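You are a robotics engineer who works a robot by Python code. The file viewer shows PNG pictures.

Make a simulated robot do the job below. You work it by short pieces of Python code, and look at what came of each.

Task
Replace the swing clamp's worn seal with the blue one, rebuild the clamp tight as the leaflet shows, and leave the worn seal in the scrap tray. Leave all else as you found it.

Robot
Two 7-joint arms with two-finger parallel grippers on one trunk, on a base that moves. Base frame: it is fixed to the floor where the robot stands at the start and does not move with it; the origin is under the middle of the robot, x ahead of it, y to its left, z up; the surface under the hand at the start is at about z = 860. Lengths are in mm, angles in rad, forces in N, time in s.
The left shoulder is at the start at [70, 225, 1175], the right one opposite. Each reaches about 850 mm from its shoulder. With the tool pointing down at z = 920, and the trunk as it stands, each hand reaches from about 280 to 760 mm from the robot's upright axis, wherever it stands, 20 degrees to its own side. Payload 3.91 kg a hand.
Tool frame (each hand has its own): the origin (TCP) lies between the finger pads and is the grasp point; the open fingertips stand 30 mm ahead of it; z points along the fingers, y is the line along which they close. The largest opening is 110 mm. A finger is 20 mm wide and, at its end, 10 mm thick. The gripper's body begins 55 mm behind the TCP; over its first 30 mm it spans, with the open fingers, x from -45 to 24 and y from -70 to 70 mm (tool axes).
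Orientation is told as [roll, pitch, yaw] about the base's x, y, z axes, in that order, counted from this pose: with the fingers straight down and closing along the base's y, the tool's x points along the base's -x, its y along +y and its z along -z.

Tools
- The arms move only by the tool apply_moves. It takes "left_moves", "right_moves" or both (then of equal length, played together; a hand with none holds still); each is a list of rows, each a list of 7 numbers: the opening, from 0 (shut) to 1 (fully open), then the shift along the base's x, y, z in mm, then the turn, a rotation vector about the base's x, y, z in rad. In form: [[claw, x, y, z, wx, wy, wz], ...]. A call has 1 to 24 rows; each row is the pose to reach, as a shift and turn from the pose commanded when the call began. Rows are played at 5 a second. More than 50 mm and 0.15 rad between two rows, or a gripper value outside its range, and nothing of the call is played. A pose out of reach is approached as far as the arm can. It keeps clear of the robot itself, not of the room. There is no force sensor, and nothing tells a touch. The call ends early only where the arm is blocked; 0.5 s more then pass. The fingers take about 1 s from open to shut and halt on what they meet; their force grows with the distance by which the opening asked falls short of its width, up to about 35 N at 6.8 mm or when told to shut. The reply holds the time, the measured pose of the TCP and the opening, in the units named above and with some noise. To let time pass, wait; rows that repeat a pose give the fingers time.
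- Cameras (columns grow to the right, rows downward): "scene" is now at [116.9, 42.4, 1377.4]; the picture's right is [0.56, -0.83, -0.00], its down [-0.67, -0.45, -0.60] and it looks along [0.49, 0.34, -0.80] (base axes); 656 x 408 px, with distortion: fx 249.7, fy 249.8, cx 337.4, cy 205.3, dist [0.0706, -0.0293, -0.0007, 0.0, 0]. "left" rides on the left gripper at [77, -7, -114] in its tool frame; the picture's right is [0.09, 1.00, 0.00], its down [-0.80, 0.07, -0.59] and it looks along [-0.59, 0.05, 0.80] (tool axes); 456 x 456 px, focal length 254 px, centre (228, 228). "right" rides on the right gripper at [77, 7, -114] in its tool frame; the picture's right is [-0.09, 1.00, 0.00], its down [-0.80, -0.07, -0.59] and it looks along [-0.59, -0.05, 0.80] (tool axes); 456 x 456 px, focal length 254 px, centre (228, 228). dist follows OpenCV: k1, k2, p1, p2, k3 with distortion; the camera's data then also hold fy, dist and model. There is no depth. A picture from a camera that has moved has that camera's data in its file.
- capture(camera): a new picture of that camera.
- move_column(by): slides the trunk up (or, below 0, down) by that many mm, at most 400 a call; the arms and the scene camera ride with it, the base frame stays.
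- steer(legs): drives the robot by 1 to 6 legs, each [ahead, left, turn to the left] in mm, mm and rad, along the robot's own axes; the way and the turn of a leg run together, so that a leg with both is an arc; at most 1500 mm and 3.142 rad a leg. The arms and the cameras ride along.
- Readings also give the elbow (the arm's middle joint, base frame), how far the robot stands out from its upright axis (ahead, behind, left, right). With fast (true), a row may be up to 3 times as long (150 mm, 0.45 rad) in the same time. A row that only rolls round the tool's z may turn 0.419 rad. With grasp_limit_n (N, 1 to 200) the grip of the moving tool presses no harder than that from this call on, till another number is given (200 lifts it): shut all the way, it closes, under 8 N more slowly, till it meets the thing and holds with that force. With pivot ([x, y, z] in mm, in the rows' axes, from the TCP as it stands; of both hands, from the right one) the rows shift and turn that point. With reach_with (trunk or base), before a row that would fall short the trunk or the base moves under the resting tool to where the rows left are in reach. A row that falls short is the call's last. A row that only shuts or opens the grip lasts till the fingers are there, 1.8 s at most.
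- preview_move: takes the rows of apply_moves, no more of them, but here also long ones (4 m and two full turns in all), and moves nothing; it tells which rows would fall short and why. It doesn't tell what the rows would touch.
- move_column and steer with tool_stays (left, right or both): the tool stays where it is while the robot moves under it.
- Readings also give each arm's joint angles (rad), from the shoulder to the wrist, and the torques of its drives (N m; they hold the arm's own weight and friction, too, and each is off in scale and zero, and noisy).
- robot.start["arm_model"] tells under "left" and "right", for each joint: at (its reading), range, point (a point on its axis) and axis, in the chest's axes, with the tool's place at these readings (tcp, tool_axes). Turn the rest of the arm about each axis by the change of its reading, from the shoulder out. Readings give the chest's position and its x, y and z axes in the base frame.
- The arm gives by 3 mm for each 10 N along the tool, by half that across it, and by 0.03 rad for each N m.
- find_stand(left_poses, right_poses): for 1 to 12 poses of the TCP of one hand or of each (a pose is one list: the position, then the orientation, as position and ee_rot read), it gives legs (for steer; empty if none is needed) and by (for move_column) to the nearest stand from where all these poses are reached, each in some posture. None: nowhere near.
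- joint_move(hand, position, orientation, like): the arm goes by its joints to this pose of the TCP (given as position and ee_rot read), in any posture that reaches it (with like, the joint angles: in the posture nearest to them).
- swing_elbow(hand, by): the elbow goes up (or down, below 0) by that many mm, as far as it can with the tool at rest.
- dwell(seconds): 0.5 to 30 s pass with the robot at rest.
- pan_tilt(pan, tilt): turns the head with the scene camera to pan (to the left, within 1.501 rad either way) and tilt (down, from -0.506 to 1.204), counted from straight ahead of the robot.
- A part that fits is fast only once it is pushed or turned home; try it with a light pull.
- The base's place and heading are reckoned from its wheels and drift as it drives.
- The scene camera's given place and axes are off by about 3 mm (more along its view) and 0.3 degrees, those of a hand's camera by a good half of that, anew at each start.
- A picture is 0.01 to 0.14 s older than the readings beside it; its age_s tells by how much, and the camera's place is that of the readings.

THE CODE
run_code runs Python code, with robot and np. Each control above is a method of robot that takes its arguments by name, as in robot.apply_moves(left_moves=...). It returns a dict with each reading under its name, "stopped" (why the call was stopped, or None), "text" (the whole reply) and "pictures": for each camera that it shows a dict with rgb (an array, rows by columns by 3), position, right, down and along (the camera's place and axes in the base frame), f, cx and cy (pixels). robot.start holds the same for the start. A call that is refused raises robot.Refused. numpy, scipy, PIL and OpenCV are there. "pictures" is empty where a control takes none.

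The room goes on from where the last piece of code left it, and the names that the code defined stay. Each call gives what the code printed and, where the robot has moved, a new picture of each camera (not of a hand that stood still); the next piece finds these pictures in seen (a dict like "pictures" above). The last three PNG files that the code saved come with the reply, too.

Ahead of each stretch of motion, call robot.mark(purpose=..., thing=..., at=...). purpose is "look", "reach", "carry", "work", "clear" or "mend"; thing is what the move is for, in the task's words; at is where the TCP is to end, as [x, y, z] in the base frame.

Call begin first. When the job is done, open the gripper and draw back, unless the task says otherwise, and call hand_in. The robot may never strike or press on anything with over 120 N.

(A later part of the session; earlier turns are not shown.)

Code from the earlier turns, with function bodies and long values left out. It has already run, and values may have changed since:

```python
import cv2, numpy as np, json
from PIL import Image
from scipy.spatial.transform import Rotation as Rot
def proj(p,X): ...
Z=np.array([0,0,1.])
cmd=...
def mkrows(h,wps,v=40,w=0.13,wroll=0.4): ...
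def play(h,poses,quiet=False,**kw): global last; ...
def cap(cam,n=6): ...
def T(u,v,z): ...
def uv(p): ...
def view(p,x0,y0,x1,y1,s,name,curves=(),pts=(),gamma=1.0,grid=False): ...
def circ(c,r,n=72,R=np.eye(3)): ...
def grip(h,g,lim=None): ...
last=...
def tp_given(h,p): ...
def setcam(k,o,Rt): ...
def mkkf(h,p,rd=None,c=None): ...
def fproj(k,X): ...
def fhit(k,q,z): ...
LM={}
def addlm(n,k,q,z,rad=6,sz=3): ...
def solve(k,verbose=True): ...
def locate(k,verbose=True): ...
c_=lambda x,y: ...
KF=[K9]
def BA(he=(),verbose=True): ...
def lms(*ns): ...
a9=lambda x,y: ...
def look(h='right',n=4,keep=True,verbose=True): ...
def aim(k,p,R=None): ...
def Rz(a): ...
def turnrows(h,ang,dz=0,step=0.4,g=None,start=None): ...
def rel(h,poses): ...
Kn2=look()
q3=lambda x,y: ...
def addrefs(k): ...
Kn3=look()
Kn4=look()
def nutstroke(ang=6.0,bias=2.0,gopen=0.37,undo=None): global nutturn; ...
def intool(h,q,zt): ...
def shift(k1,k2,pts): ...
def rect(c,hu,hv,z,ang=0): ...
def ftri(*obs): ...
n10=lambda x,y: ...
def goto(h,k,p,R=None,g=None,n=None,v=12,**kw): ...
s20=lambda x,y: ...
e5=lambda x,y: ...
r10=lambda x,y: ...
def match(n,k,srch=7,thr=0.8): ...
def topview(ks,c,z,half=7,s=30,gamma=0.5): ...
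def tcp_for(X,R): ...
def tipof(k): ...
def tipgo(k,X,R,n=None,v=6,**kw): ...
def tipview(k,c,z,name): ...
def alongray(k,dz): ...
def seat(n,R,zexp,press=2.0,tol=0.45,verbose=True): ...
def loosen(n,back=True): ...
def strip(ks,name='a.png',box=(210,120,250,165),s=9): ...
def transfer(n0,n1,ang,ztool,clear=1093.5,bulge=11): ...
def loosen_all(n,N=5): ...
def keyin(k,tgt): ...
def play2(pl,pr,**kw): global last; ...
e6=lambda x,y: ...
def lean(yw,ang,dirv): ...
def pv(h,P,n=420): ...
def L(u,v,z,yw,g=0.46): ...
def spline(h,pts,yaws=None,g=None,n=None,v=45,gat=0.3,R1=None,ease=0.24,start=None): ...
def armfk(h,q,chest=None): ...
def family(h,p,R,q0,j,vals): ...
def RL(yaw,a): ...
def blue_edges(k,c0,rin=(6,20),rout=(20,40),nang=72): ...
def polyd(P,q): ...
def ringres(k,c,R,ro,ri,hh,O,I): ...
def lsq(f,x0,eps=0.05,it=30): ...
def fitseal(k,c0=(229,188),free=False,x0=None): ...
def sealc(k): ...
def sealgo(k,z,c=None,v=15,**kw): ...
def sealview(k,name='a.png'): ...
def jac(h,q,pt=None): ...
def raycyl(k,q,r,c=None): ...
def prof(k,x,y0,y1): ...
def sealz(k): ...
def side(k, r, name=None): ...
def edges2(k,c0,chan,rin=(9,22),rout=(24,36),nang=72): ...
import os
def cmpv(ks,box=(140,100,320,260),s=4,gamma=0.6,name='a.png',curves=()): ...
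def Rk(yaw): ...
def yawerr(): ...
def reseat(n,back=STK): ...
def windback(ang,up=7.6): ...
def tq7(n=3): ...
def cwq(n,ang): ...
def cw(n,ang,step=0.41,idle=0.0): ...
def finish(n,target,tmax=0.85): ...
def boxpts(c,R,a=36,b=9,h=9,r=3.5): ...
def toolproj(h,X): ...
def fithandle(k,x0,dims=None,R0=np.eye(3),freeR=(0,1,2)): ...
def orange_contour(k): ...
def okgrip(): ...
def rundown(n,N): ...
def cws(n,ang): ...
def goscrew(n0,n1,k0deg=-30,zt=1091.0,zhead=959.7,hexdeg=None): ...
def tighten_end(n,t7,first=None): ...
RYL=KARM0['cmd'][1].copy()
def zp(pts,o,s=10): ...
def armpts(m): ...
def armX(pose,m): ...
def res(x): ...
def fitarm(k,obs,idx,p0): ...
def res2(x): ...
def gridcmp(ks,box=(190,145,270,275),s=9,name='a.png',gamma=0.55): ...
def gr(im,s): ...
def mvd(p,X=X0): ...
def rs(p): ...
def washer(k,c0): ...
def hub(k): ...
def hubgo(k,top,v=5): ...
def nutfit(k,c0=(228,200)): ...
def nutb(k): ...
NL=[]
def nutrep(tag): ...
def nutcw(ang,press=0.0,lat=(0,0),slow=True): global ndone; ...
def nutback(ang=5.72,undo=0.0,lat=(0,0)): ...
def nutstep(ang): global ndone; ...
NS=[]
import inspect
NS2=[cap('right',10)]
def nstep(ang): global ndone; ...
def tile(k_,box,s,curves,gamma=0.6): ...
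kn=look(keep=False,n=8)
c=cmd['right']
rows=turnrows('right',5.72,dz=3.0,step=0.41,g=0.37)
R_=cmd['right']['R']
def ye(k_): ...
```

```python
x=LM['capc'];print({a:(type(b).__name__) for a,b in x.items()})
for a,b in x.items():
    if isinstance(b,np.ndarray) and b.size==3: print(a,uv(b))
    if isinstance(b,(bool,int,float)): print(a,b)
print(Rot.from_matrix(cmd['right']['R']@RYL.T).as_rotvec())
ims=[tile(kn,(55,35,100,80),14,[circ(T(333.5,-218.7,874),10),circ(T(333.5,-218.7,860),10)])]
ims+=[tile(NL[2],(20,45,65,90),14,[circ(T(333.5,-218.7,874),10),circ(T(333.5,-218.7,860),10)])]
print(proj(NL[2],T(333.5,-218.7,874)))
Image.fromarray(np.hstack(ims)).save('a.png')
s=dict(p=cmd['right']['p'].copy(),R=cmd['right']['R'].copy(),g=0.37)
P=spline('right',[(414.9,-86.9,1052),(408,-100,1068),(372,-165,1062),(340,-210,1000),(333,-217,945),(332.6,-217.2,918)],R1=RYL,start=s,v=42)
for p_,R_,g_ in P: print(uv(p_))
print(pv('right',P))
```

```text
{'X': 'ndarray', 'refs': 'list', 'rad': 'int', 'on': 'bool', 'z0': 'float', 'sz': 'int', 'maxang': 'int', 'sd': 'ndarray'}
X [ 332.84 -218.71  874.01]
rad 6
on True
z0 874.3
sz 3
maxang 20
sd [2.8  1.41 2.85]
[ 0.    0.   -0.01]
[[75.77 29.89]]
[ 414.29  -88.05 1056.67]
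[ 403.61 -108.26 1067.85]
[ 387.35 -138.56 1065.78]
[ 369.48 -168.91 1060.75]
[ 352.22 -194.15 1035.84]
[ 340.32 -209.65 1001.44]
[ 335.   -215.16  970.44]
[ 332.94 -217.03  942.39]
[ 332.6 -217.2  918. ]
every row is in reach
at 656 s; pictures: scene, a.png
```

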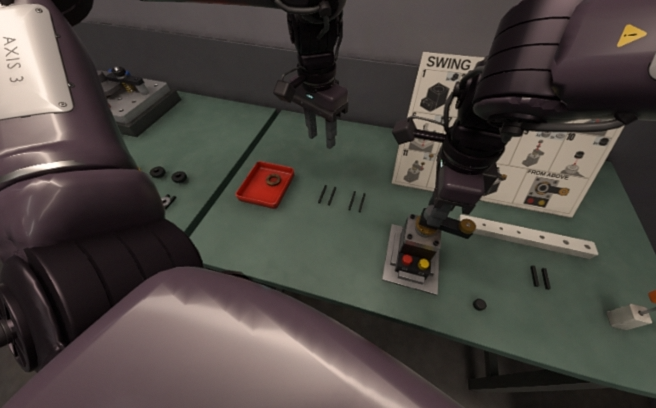

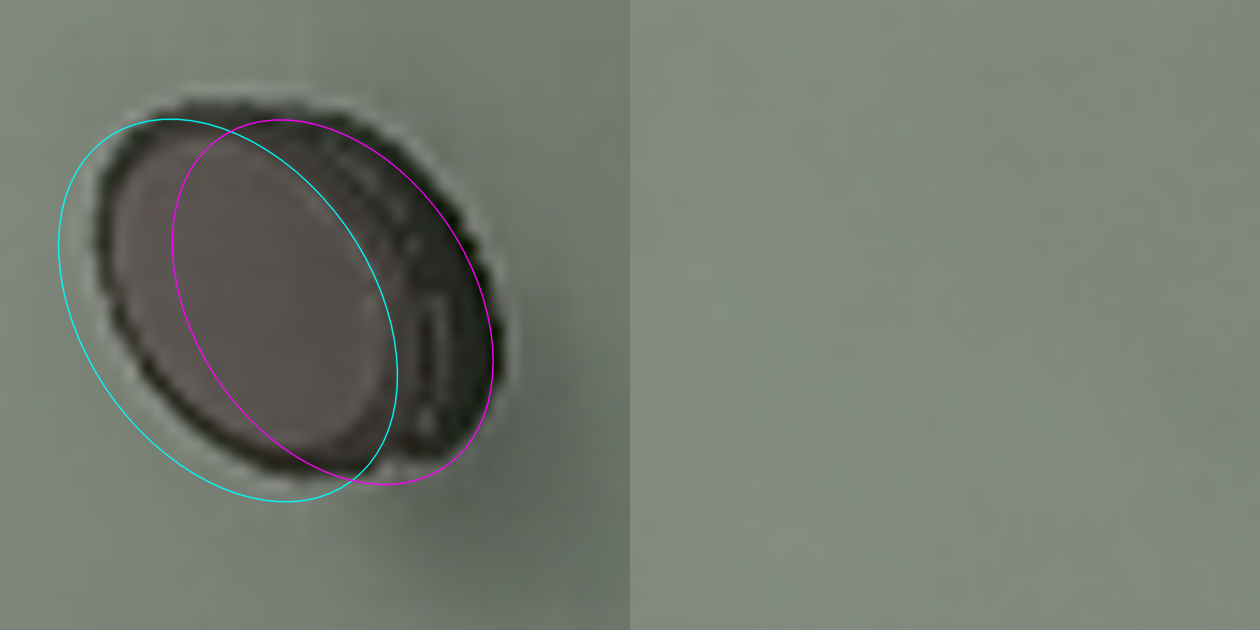

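```python
c=cmd['right']
robot.mark(purpose='clear',thing='knurled nut',at=T(414.9,-86.9,1060).tolist())
grip('right',0.37)
robot.mark(purpose='reach',thing='black cap',at=T(332.3,-216.5,890).tolist())
c=cmd['right']
P=[(T(414.95,-86.93,1046),c['R'].copy(),0.37)]
s=dict(p=P[0][0],R=c['R'].copy(),g=0.37)
P+=spline('right',[(414.5,-88,1060),(406,-104,1072),(372,-165,1065),(340,-209,1000),(332.6,-216,945),(332.2,-216.3,918)],R1=RYL,start=s,v=42)
r=play('right',P,quiet=True)
KP0=look(n=5)
view(KP0,150,130,310,290,6,'a.png',curves=[circ(T(332.84,-218.71,874),10),circ(T(332.84,-218.71,860),10)],gamma=0.6)
print(last['right_joint angles'])
```

```text
pose [ 332.57 -219.56  920.87] rpy [-0.0004, -0.0014, -1.2433] n 1 med 0.02 sd [0.23 0.16 0.78] bad [] true-cmd [ 0.37 -3.26  2.87]
[2.258, 0.433, -2.271, 2.161, -0.932, 0.318, -1.859]
at 659 s; pictures: scene, right, a.png
```

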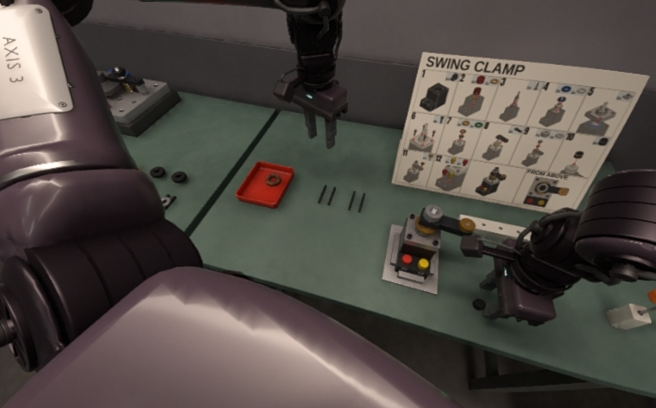

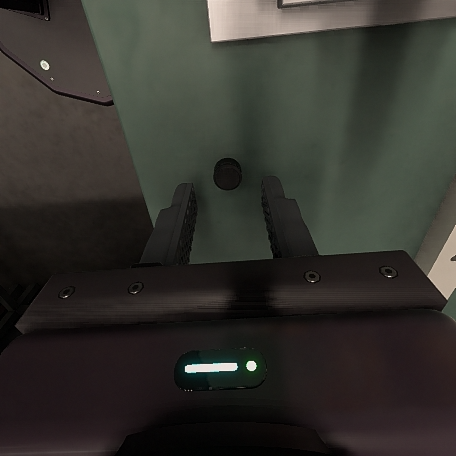

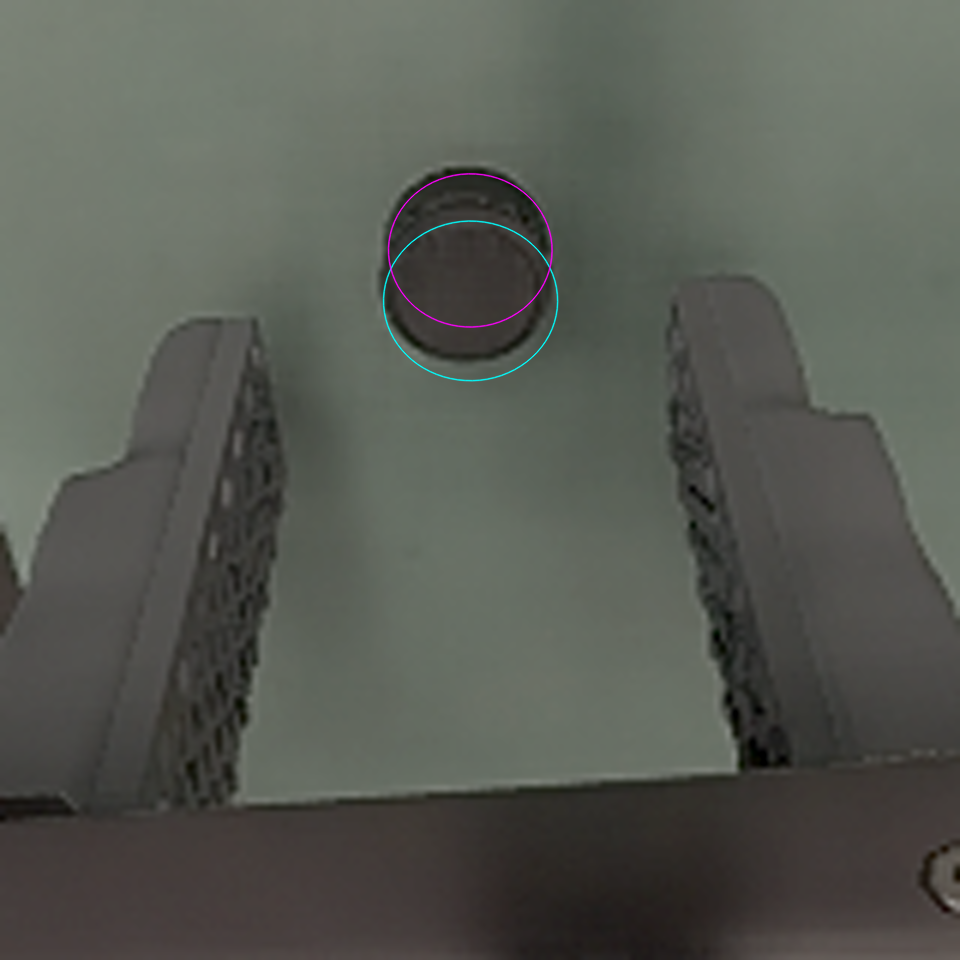

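```python
robot.mark(purpose='reach',thing='black cap',at=T(332.5,-217.8,893.5).tolist())
LM['capc']['on']=False
c=cmd['right']
P=[(T(332.1,-215.2,906),c['R'].copy(),0.37),(T(332.1,-214.7,896),c['R'].copy(),0.37),(T(332.1,-214.7,892),c['R'].copy(),0.37)]
r=play('right',P,quiet=True)
KP1=look(n=5,keep=False)
print(uv(np.array(last['right_position'])))
tc=lambda z,r_,x=0,y=0: toolproj('right',circ([x,y,z],r_))
def tview(k_,curves,box=(195,155,265,235),s=11,gamma=0.5):
    x0,y0,x1,y1=box
    im=(255*(k_['rgb'][y0:y1,x0:x1]/255.)**gamma).astype(np.uint8)
    im=cv2.resize(im,None,fx=s,fy=s,interpolation=cv2.INTER_CUBIC).copy()
    cols=[(0,255,255),(255,0,255),(0,255,0),(255,255,0)]
    for i,q in enumerate(curves):
        q=(q-[x0,y0]+.5)*s-.5;cv2.polylines(im,[(q*16).round().astype(np.int32)],False,cols[i%4],1,cv2.LINE_AA,4)
    return im
Image.fromarray(tview(KP1,[tc(21.5,10),tc(33.5,10)])).save('a.png')
```

```text
pose [ 332.86 -218.46  893.36] rpy [-0.0008, -0.0011, -1.2441] n 1 med 0.02 sd [0.2  0.12 0.78] bad [] true-cmd [ 0.76 -3.76  1.36]
[ 332.68 -218.06  892.3 ]
at 660 s; pictures: scene, right, a.png
```

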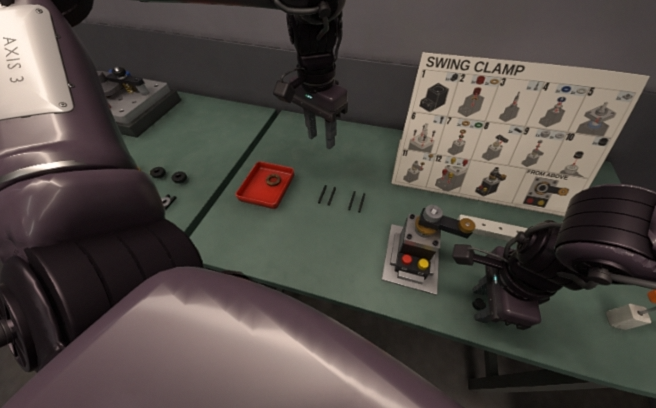

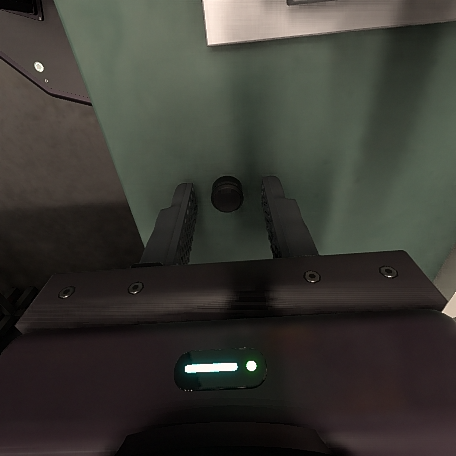

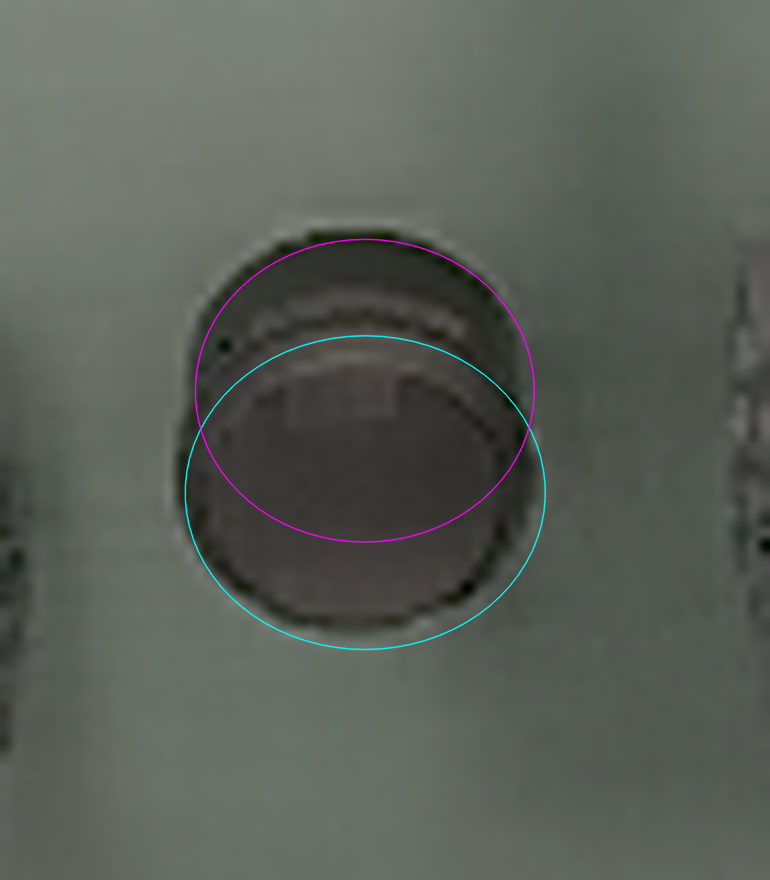

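```python
robot.mark(purpose='reach',thing='black cap',at=T(332.5,-217.8,893.5).tolist())
c=cmd['right']
r=play('right',[(c['p']+T(-0.4,0.5,0),c['R'].copy(),0.0)],quiet=True,grasp_limit_n=20)
print(r['right_gripper_width'])
KP2=look(n=8,keep=False)
for i in (0,2,3,4): print(i,uv(KF[i]['o']),uv(KF[i]['cmd'][0]))
Image.fromarray(np.hstack([tview(k_,[tc(21.5,10),tc(33.5,10)],s=8,box=(197,160,257,230)) for k_ in (KP2,KF[2],KF[3],KF[4])])).save('a.png')
```

```text
19.2
  pose [ 331.8  -217.54  892.45] rpy [0.0014, -0.0025, -1.244] n 1 med 0.04 sd [0.19 0.12 0.78] bad [] true-cmd [ 0.1  -3.34  0.45]
0 [ 418.48  -89.29 1060.68] [ 416.3  -86.8 1062. ]
2 [ 415.84  -89.22 1041.59] [ 416.3  -87.6 1041.5]
3 [ 416.22  -87.93 1046.01] [ 416.6  -86.3 1045.5]
4 [ 416.23  -88.3  1050.68] [ 416.6  -86.3 1050.5]
at 662 s; pictures: scene, right, a.png
```

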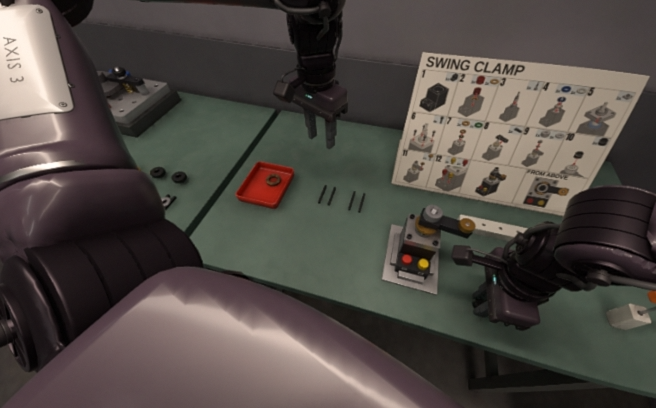

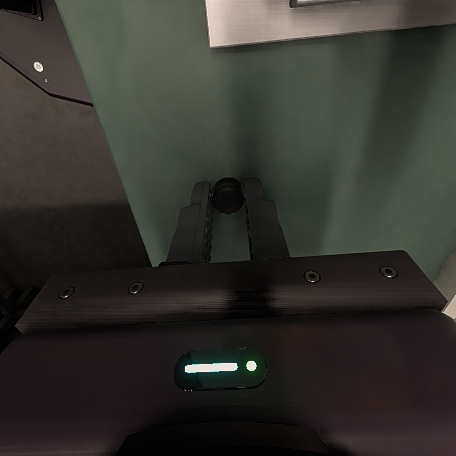

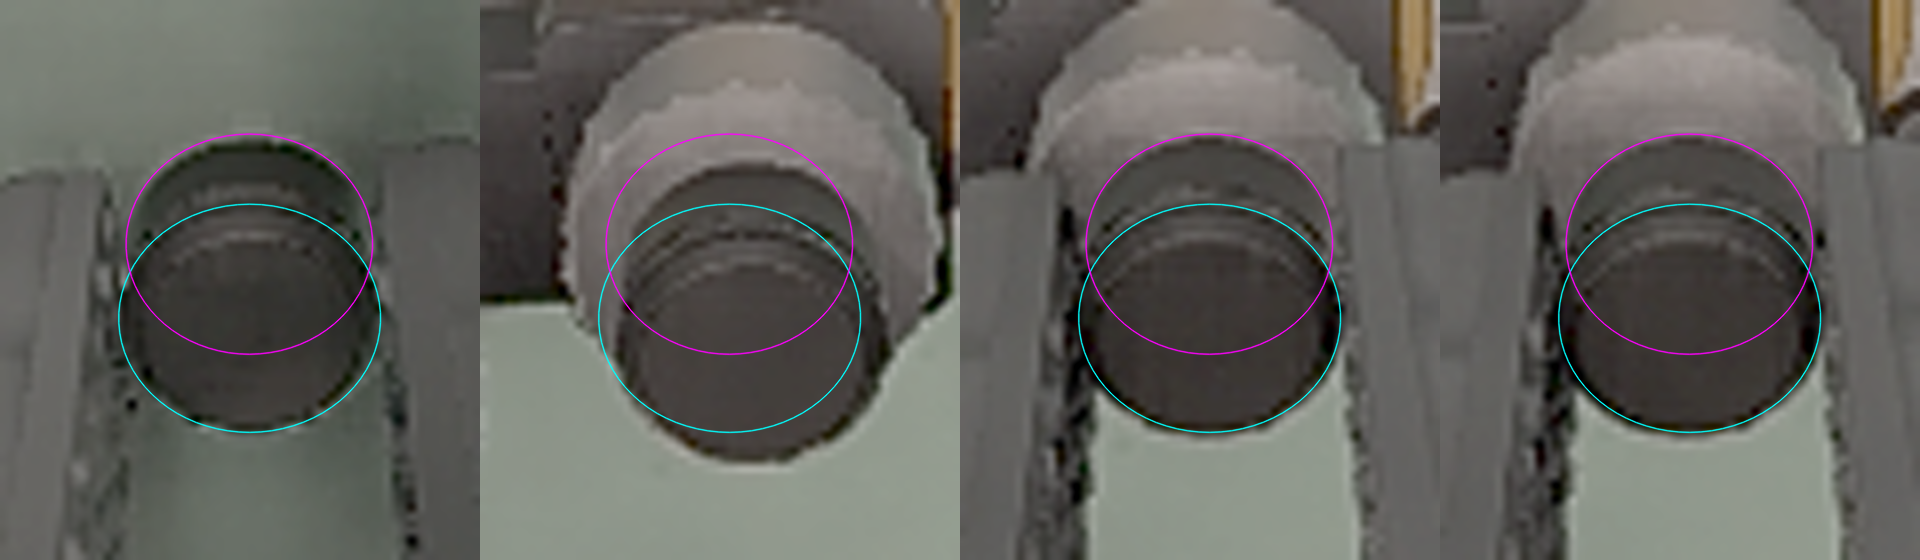

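```python
robot.mark(purpose='carry',thing='black cap',at=T(415.3,-88.8,1044.5).tolist())
c=cmd['right']
P=[(c['p']+Z*12,c['R'].copy(),0.0)]
s=dict(p=P[0][0],R=c['R'].copy(),g=0.0)
P+=spline('right',[(332,-214,945),(340,-207,1002),(372,-162,1068),(404,-104,1078),(414.2,-87.5,1070),(414.8,-86.4,1062)],start=s,v=42)
r=play('right',P,quiet=True)
KP3=look(n=8)
print(r['right_gripper_width'])
def tw(k_,X): return toolproj('right',(np.atleast_2d(X)-k_['o'])@k_['Rt'])
Image.fromarray(tview(KP3,[tc(21.5,10),tc(33.3,10),tw(KP3,circ(T(415.3,-88.8,1011.6),14.4)),tw(KP3,circ(T(415.3,-88.8,1023),4.3))],s=11,box=(195,140,265,225))).save('a.png')
```

```text
pose [ 414.46  -88.22 1060.46] rpy [0.0021, -0.001, -1.2444] n 8 med 0.16 sd [0.37 0.36 0.33] bad ['k2'] true-cmd [-0.34 -1.82 -1.54]
19.2
at 665 s; pictures: scene, right, a.png
```

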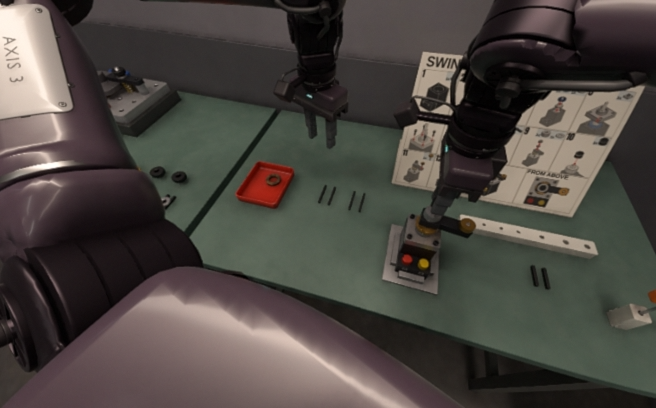

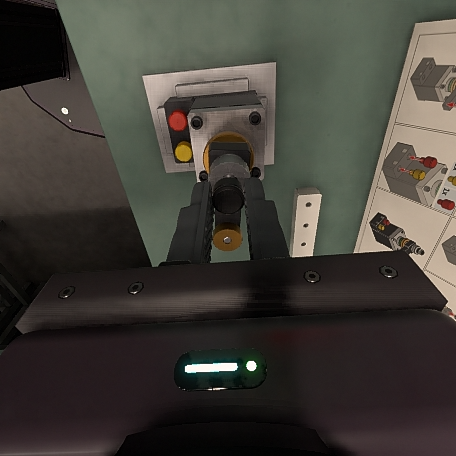

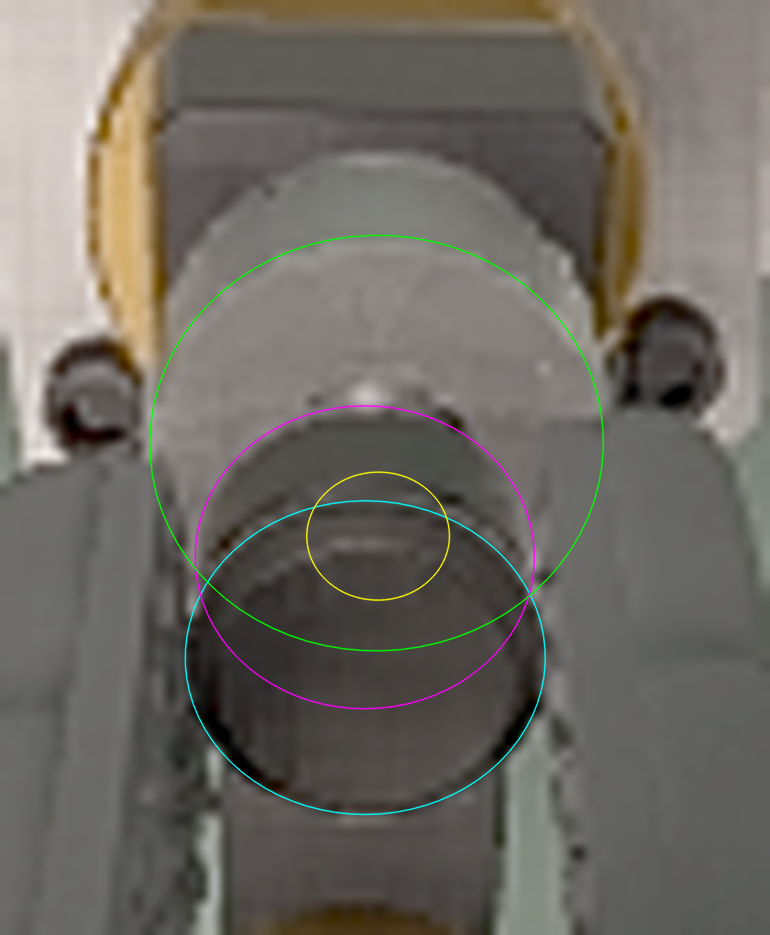

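```python
robot.mark(purpose='carry',thing='black cap',at=T(415.2,-88.7,1051).tolist())
c=cmd['right']
P=[(T(415.4,-86.8,1059),c['R'].copy(),0.0),(T(415.4,-86.8,1055),c['R'].copy(),0.0),(T(415.4,-86.8,1051.5),c['R'].copy(),0.0)]
r=play('right',P,quiet=True)
KP4=look(n=8)
print(r['right_gripper_width'],r['right_joint torques'])
def capv(k_): return tview(k_,[tc(21.5,10),tc(33.3,10),tw(k_,circ(T(415.3,-88.8,1011.6),14.4))],s=10,box=(197,145,262,225))
Image.fromarray(np.hstack([capv(KP3),capv(KP4)])).save('a.png')
```

```text
pose [ 414.84  -89.16 1051.14] rpy [0.0018, -0.0015, -1.2443] n 8 med 0.14 sd [0.35 0.34 0.32] bad ['k2'] true-cmd [-0.56 -2.36 -0.36]
19.2 [13.16, 4.01, 5.91, -5.27, 0.04, 0.05, -0.01]
at 666 s; pictures: scene, right, a.png
```

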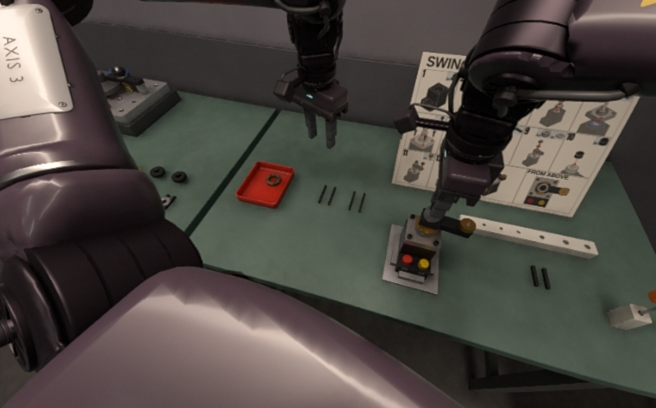

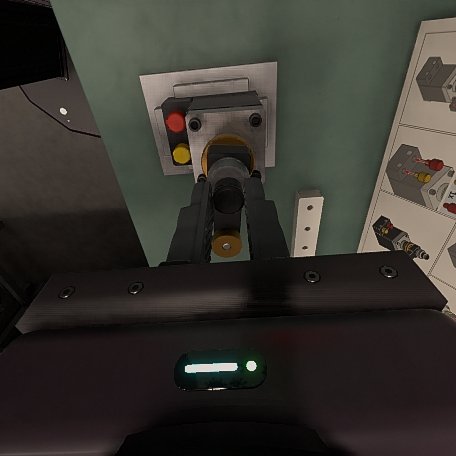

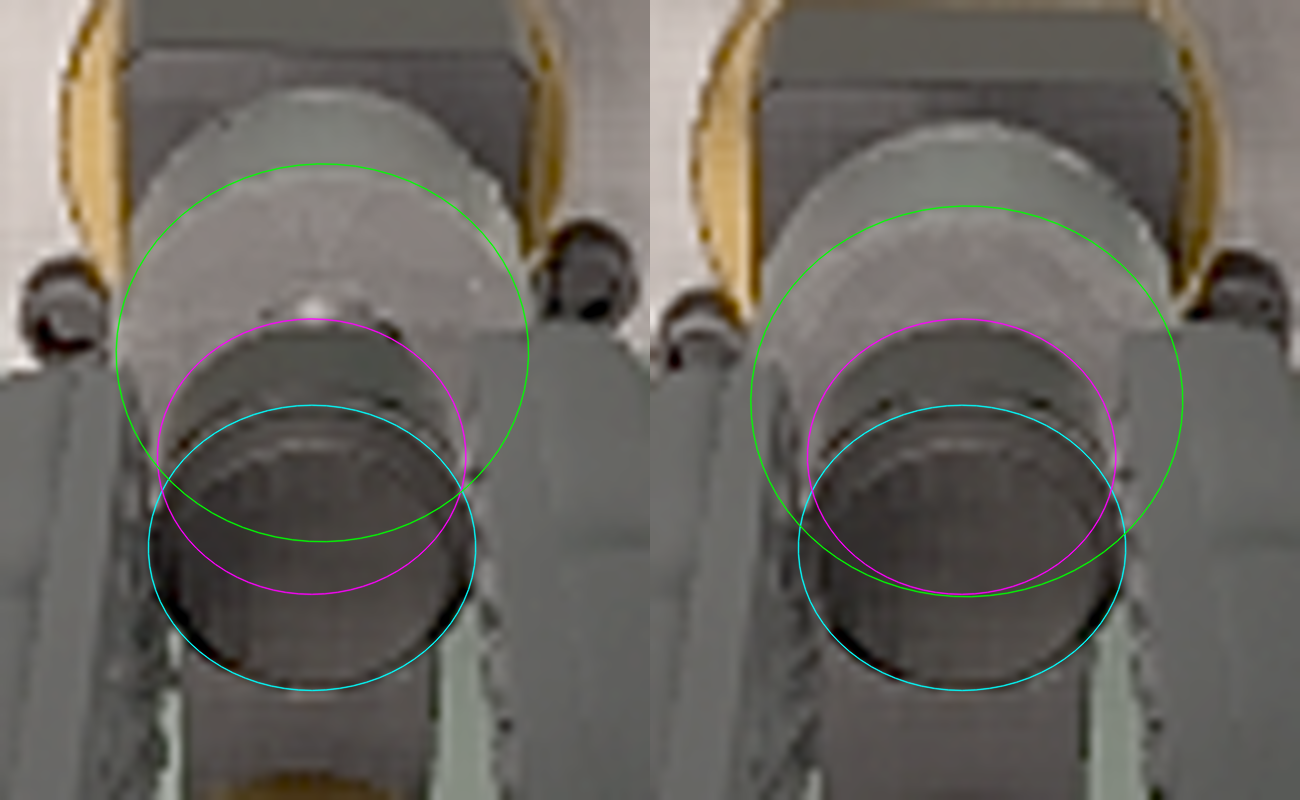

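```python
robot.mark(purpose='work',thing='black cap',at=T(415.2,-88.8,1044).tolist())
c=cmd['right']
P=[(T(415.5,-86.7,z_),c['R'].copy(),0.0) for z_ in (1048,1045,1042.5,1040.5)]
r=play('right',P,quiet=True,grasp_limit_n=30)
KP5=look(n=8)
print(r['right_gripper_width'],r['right_joint torques'])
Image.fromarray(np.hstack([capv(KP4),capv(KP5),capv(KF[2])])).save('a.png')
```

```text
pose [ 415.6   -89.09 1046.52] rpy [0.0043, 0.0011, -1.2448] n 8 med 0.12 sd [0.35 0.34 0.31] bad ['k2'] true-cmd [ 0.1  -2.39  6.02]
19.1 [8.98, 2.97, 3.52, -3.17, 0.16, -0.29, 0.06]
at 667 s; pictures: scene, right, a.png
```

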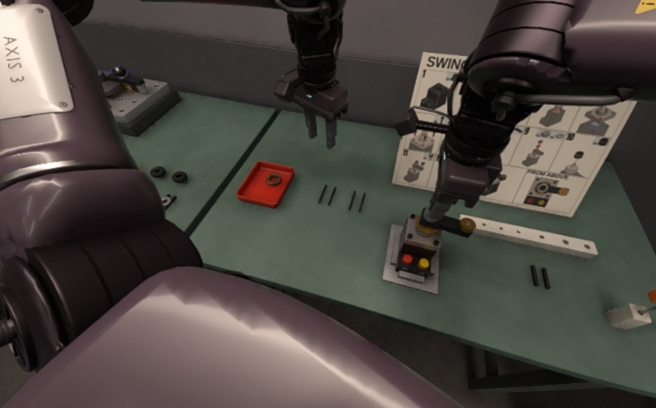

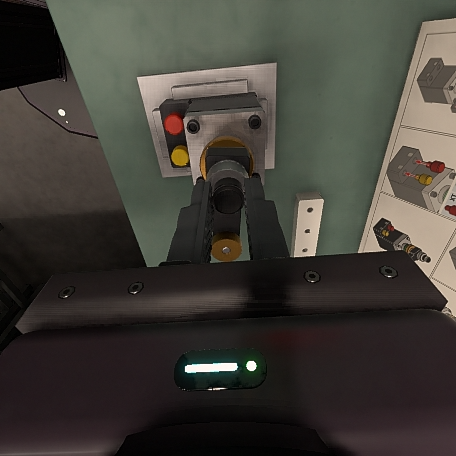

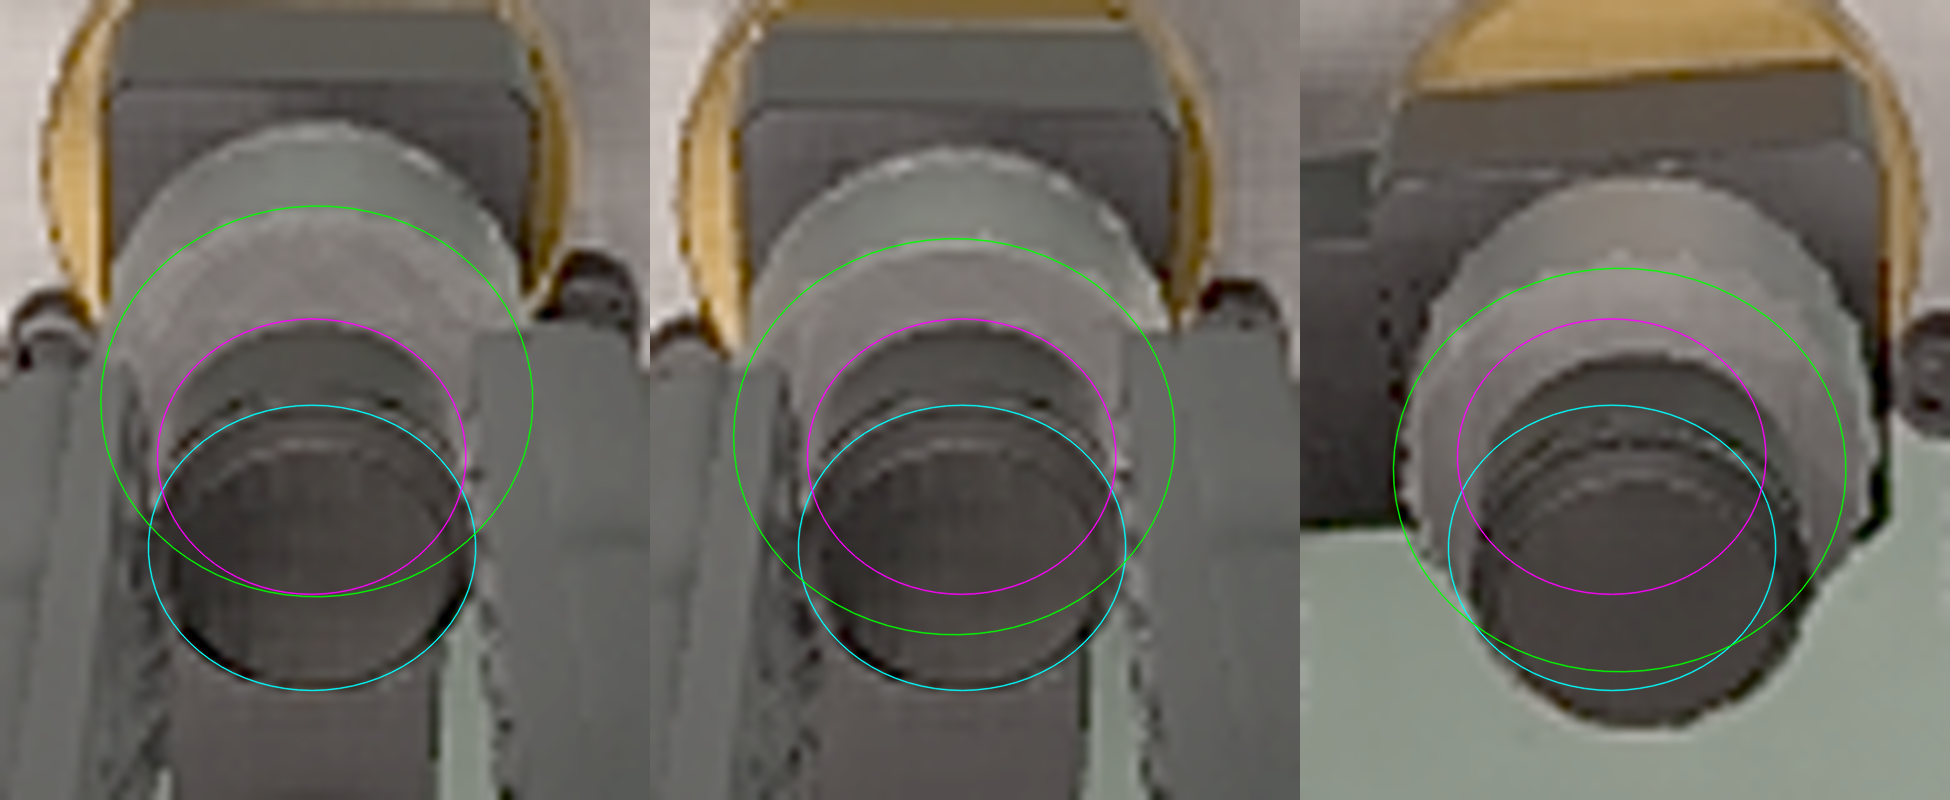

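```python
def tl(k_,s=8,box=(197,155,262,230)): return tview(k_,[],s=s,box=box,gamma=0.6)
row1=[tl(k_) for k_ in (KF[6],Kn2,Kn3,Kn4)]
row2=[tl(k_) for k_ in (kn,NS[3],NL[8],NS2[-1])]
im=np.vstack([np.hstack(row1),np.hstack(row2)])
for y in range(0,im.shape[0],40): im[y,::8]=(255,255,0)
Image.fromarray(im).save('a.png')
print(len(NL))
```

```text
10
at 667 s; pictures: none, as the robot has not moved
```

View a.png

```text
The path a.png is not an absolute path, it should start with `/`. Maybe you meant /a.png?
```

```python
print(os.getcwd())
Image.fromarray(im).save('cmp_nut.png')
```

```text
/workdir/runs/start0
at 667 s; pictures: none, as the robot has not moved
```

View /workdir/runs/start0/cmp_nut.png

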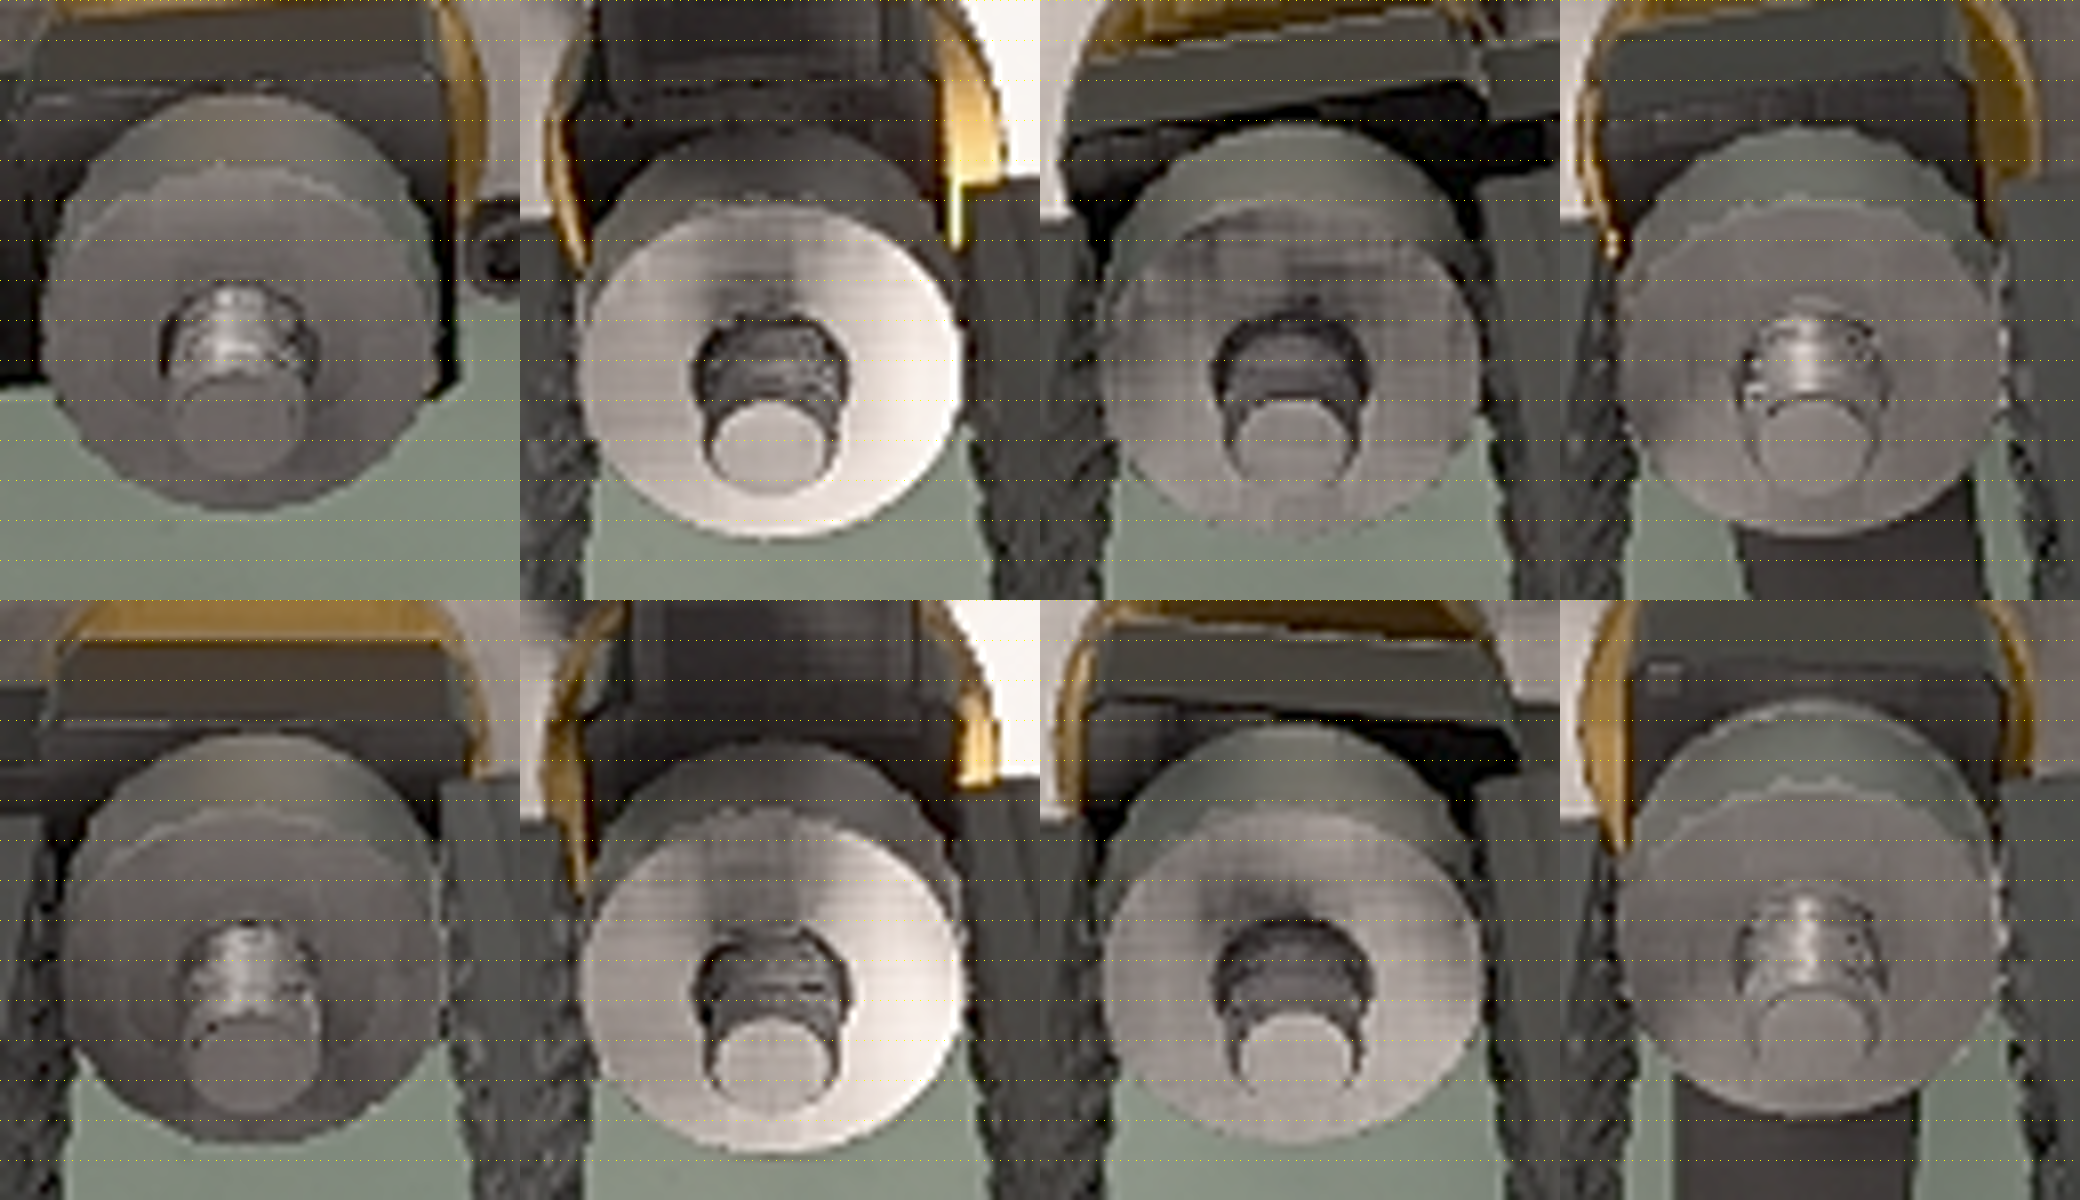

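```python
robot.mark(purpose='work',thing='black cap',at=T(415.4,-88.9,1046).tolist())
c=cmd['right']
r=play('right',[(T(415.5,-86.7,1037.5),c['R'].copy(),0.0)],quiet=True,grasp_limit_n=200)
KP6=look(n=8)
print(r['right_gripper_width'],r['right_joint torques'])
Image.fromarray(np.hstack([capv(KP5),capv(KP6)])).save('b.png')
```

```text
pose [ 416.03  -89.01 1046.37] rpy [0.0056, 0.0031, -1.2449] n 7 med 0.15 sd [0.35 0.34 0.32] bad ['k2'] true-cmd [ 0.53 -2.31  8.87]
19.1 [7.02, 1.06, 1.83, -2.43, 0.28, -0.35, 0.06]
at 668 s; pictures: scene, b.png
```

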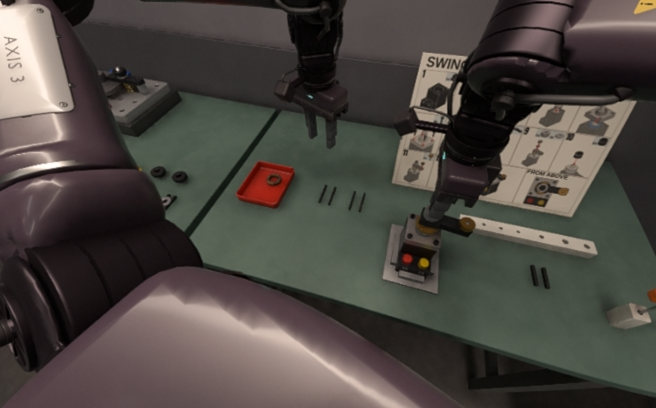

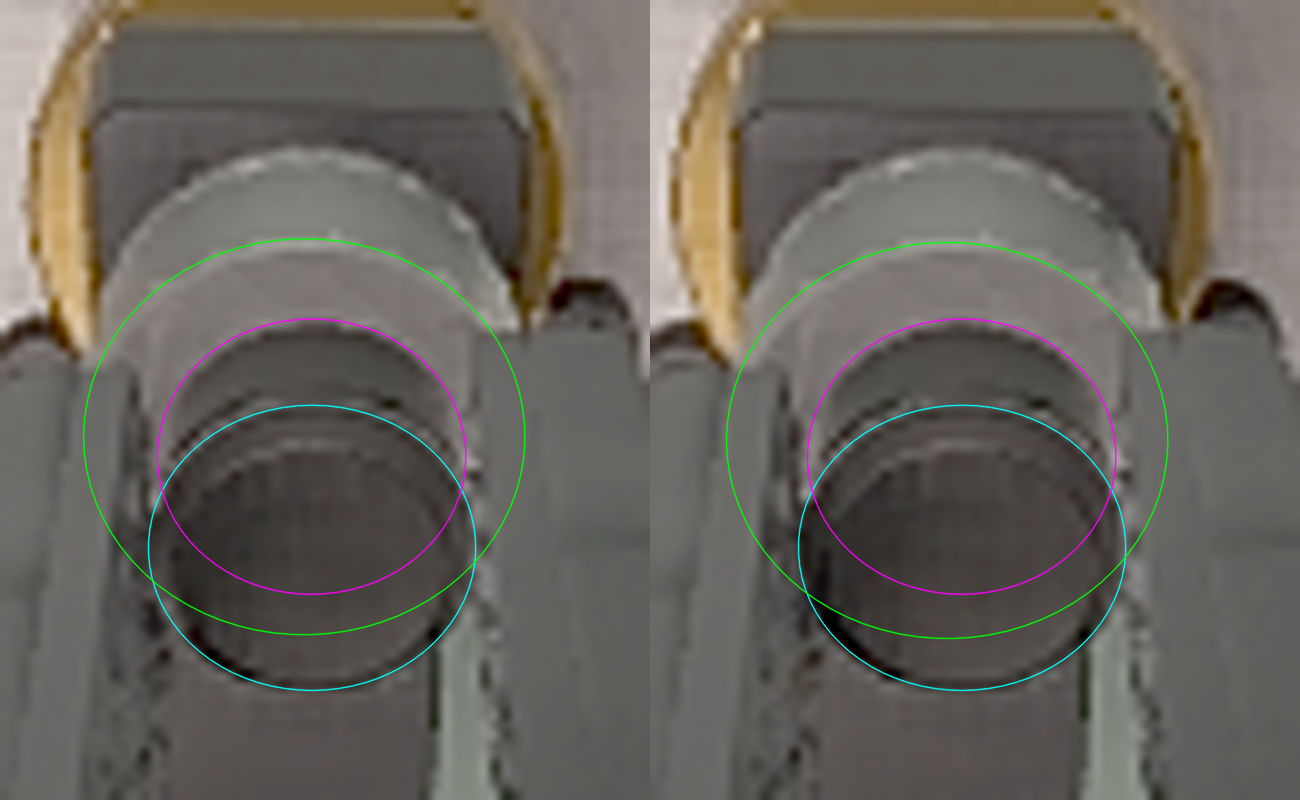

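```python
robot.mark(purpose='clear',thing='black cap',at=T(415.4,-88.9,1061).tolist())
c=cmd['right'];R_=c['R'].copy()
r=play('right',[(T(415.5,-86.7,1042),R_,0.0),(T(415.5,-86.7,1045.3),R_,0.0),(T(415.5,-86.7,1045.3),R_,0.45),(T(415.5,-86.7,1053),R_,0.45),(T(415.5,-86.7,1061.5),R_,0.45)],quiet=True)
KP7=look(n=10)
def capv2(k_): return tview(k_,[tw(k_,circ(T(415.3,-88.8,1011.6),14.4)),tw(k_,circ(T(415.3,-88.8,1014.5),10))],s=12,box=(197,140,262,220))
Image.fromarray(np.hstack([capv2(KF[0]),capv2(KP7)])).save('c.png')
```

```text
pose [ 415.71  -90.32 1062.03] rpy [0.0021, 0.0024, -1.2437] n 5 med 0.16 sd [0.39 0.38 0.44] bad ['k2'] true-cmd [ 0.21 -3.62  0.53]
at 670 s; pictures: scene, right, c.png
```

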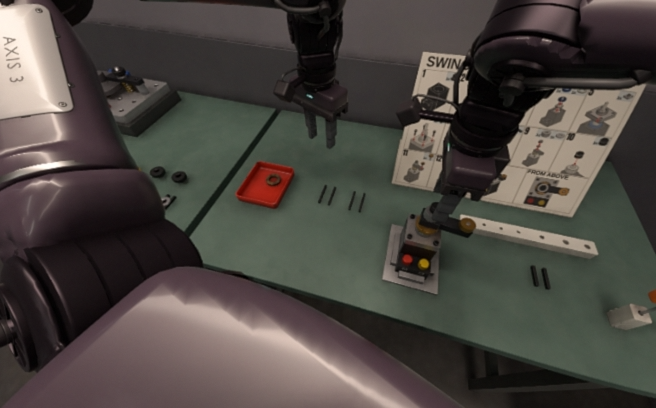

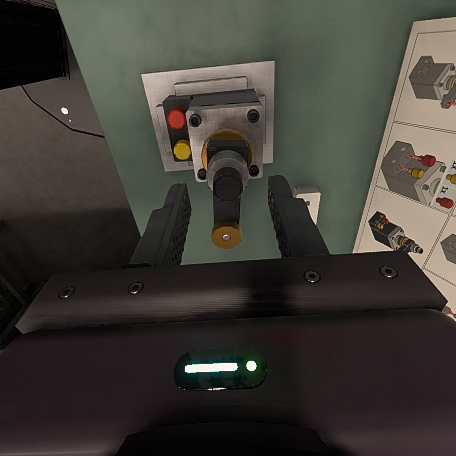

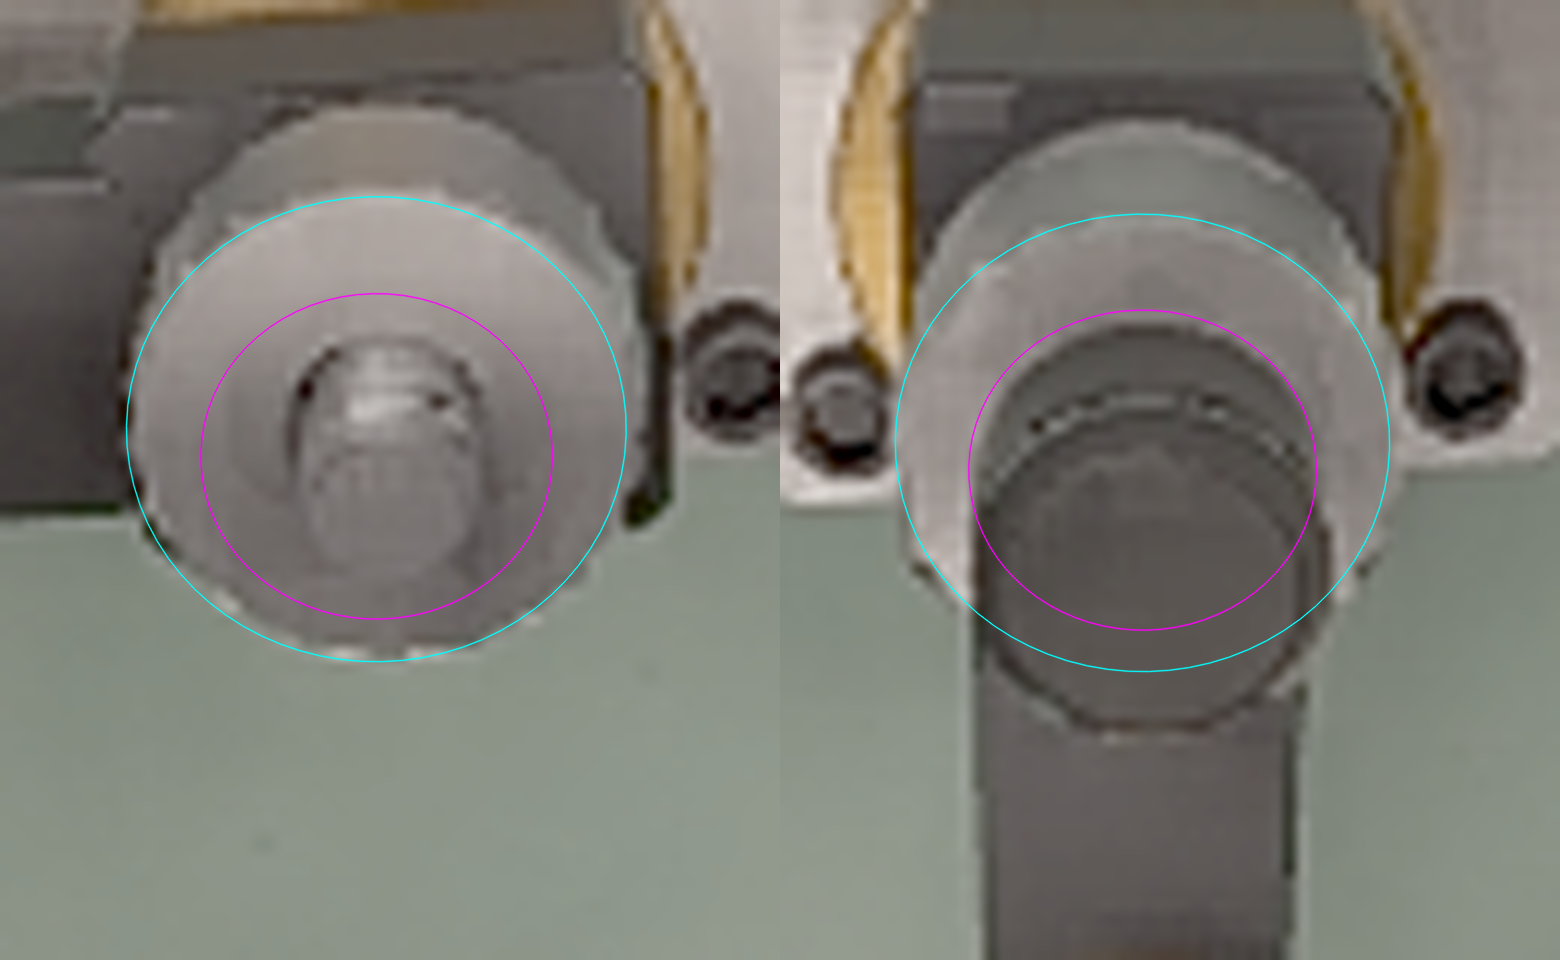

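```python
robot.mark(purpose='clear',thing='swing clamp',at=T(385,-215,1130).tolist())
P=spline('right',[(414,-92,1085),(402,-145,1120),(385,-215,1130)],v=45)
print(pv('right',P))
r=play('right',P,quiet=True)
SF=cap('scene',10)
view(KP7,125,45,325,265,5,'d.png',gamma=0.65)
view(SF,0,0,656,408,3,'e.png',gamma=0.7)
for n in ('S','S0','S1','Sx'):
    k_=globals()[n];print(n,k_['rgb'].shape,k_['position'],k_['along'])
print(SF['position'],SF['along'])
```

```text
every row is in reach
S (408, 656, 3) [ 116.9   42.4 1377.4] [ 0.49  0.34 -0.8 ]
S0 (408, 656, 3) [ 116.9   42.4 1377.4] [ 0.49  0.34 -0.8 ]
S1 (408, 656, 3) [ 116.4   43.9 1377.7] [ 0.5   0.33 -0.8 ]
Sx (408, 656, 3) [ 118.1   40.6 1377.7] [ 0.49  0.34 -0.8 ]
[ 116.5   43.  1372.7] [ 0.49  0.34 -0.8 ]
at 672 s; pictures: scene, right, d.png, e.png
```

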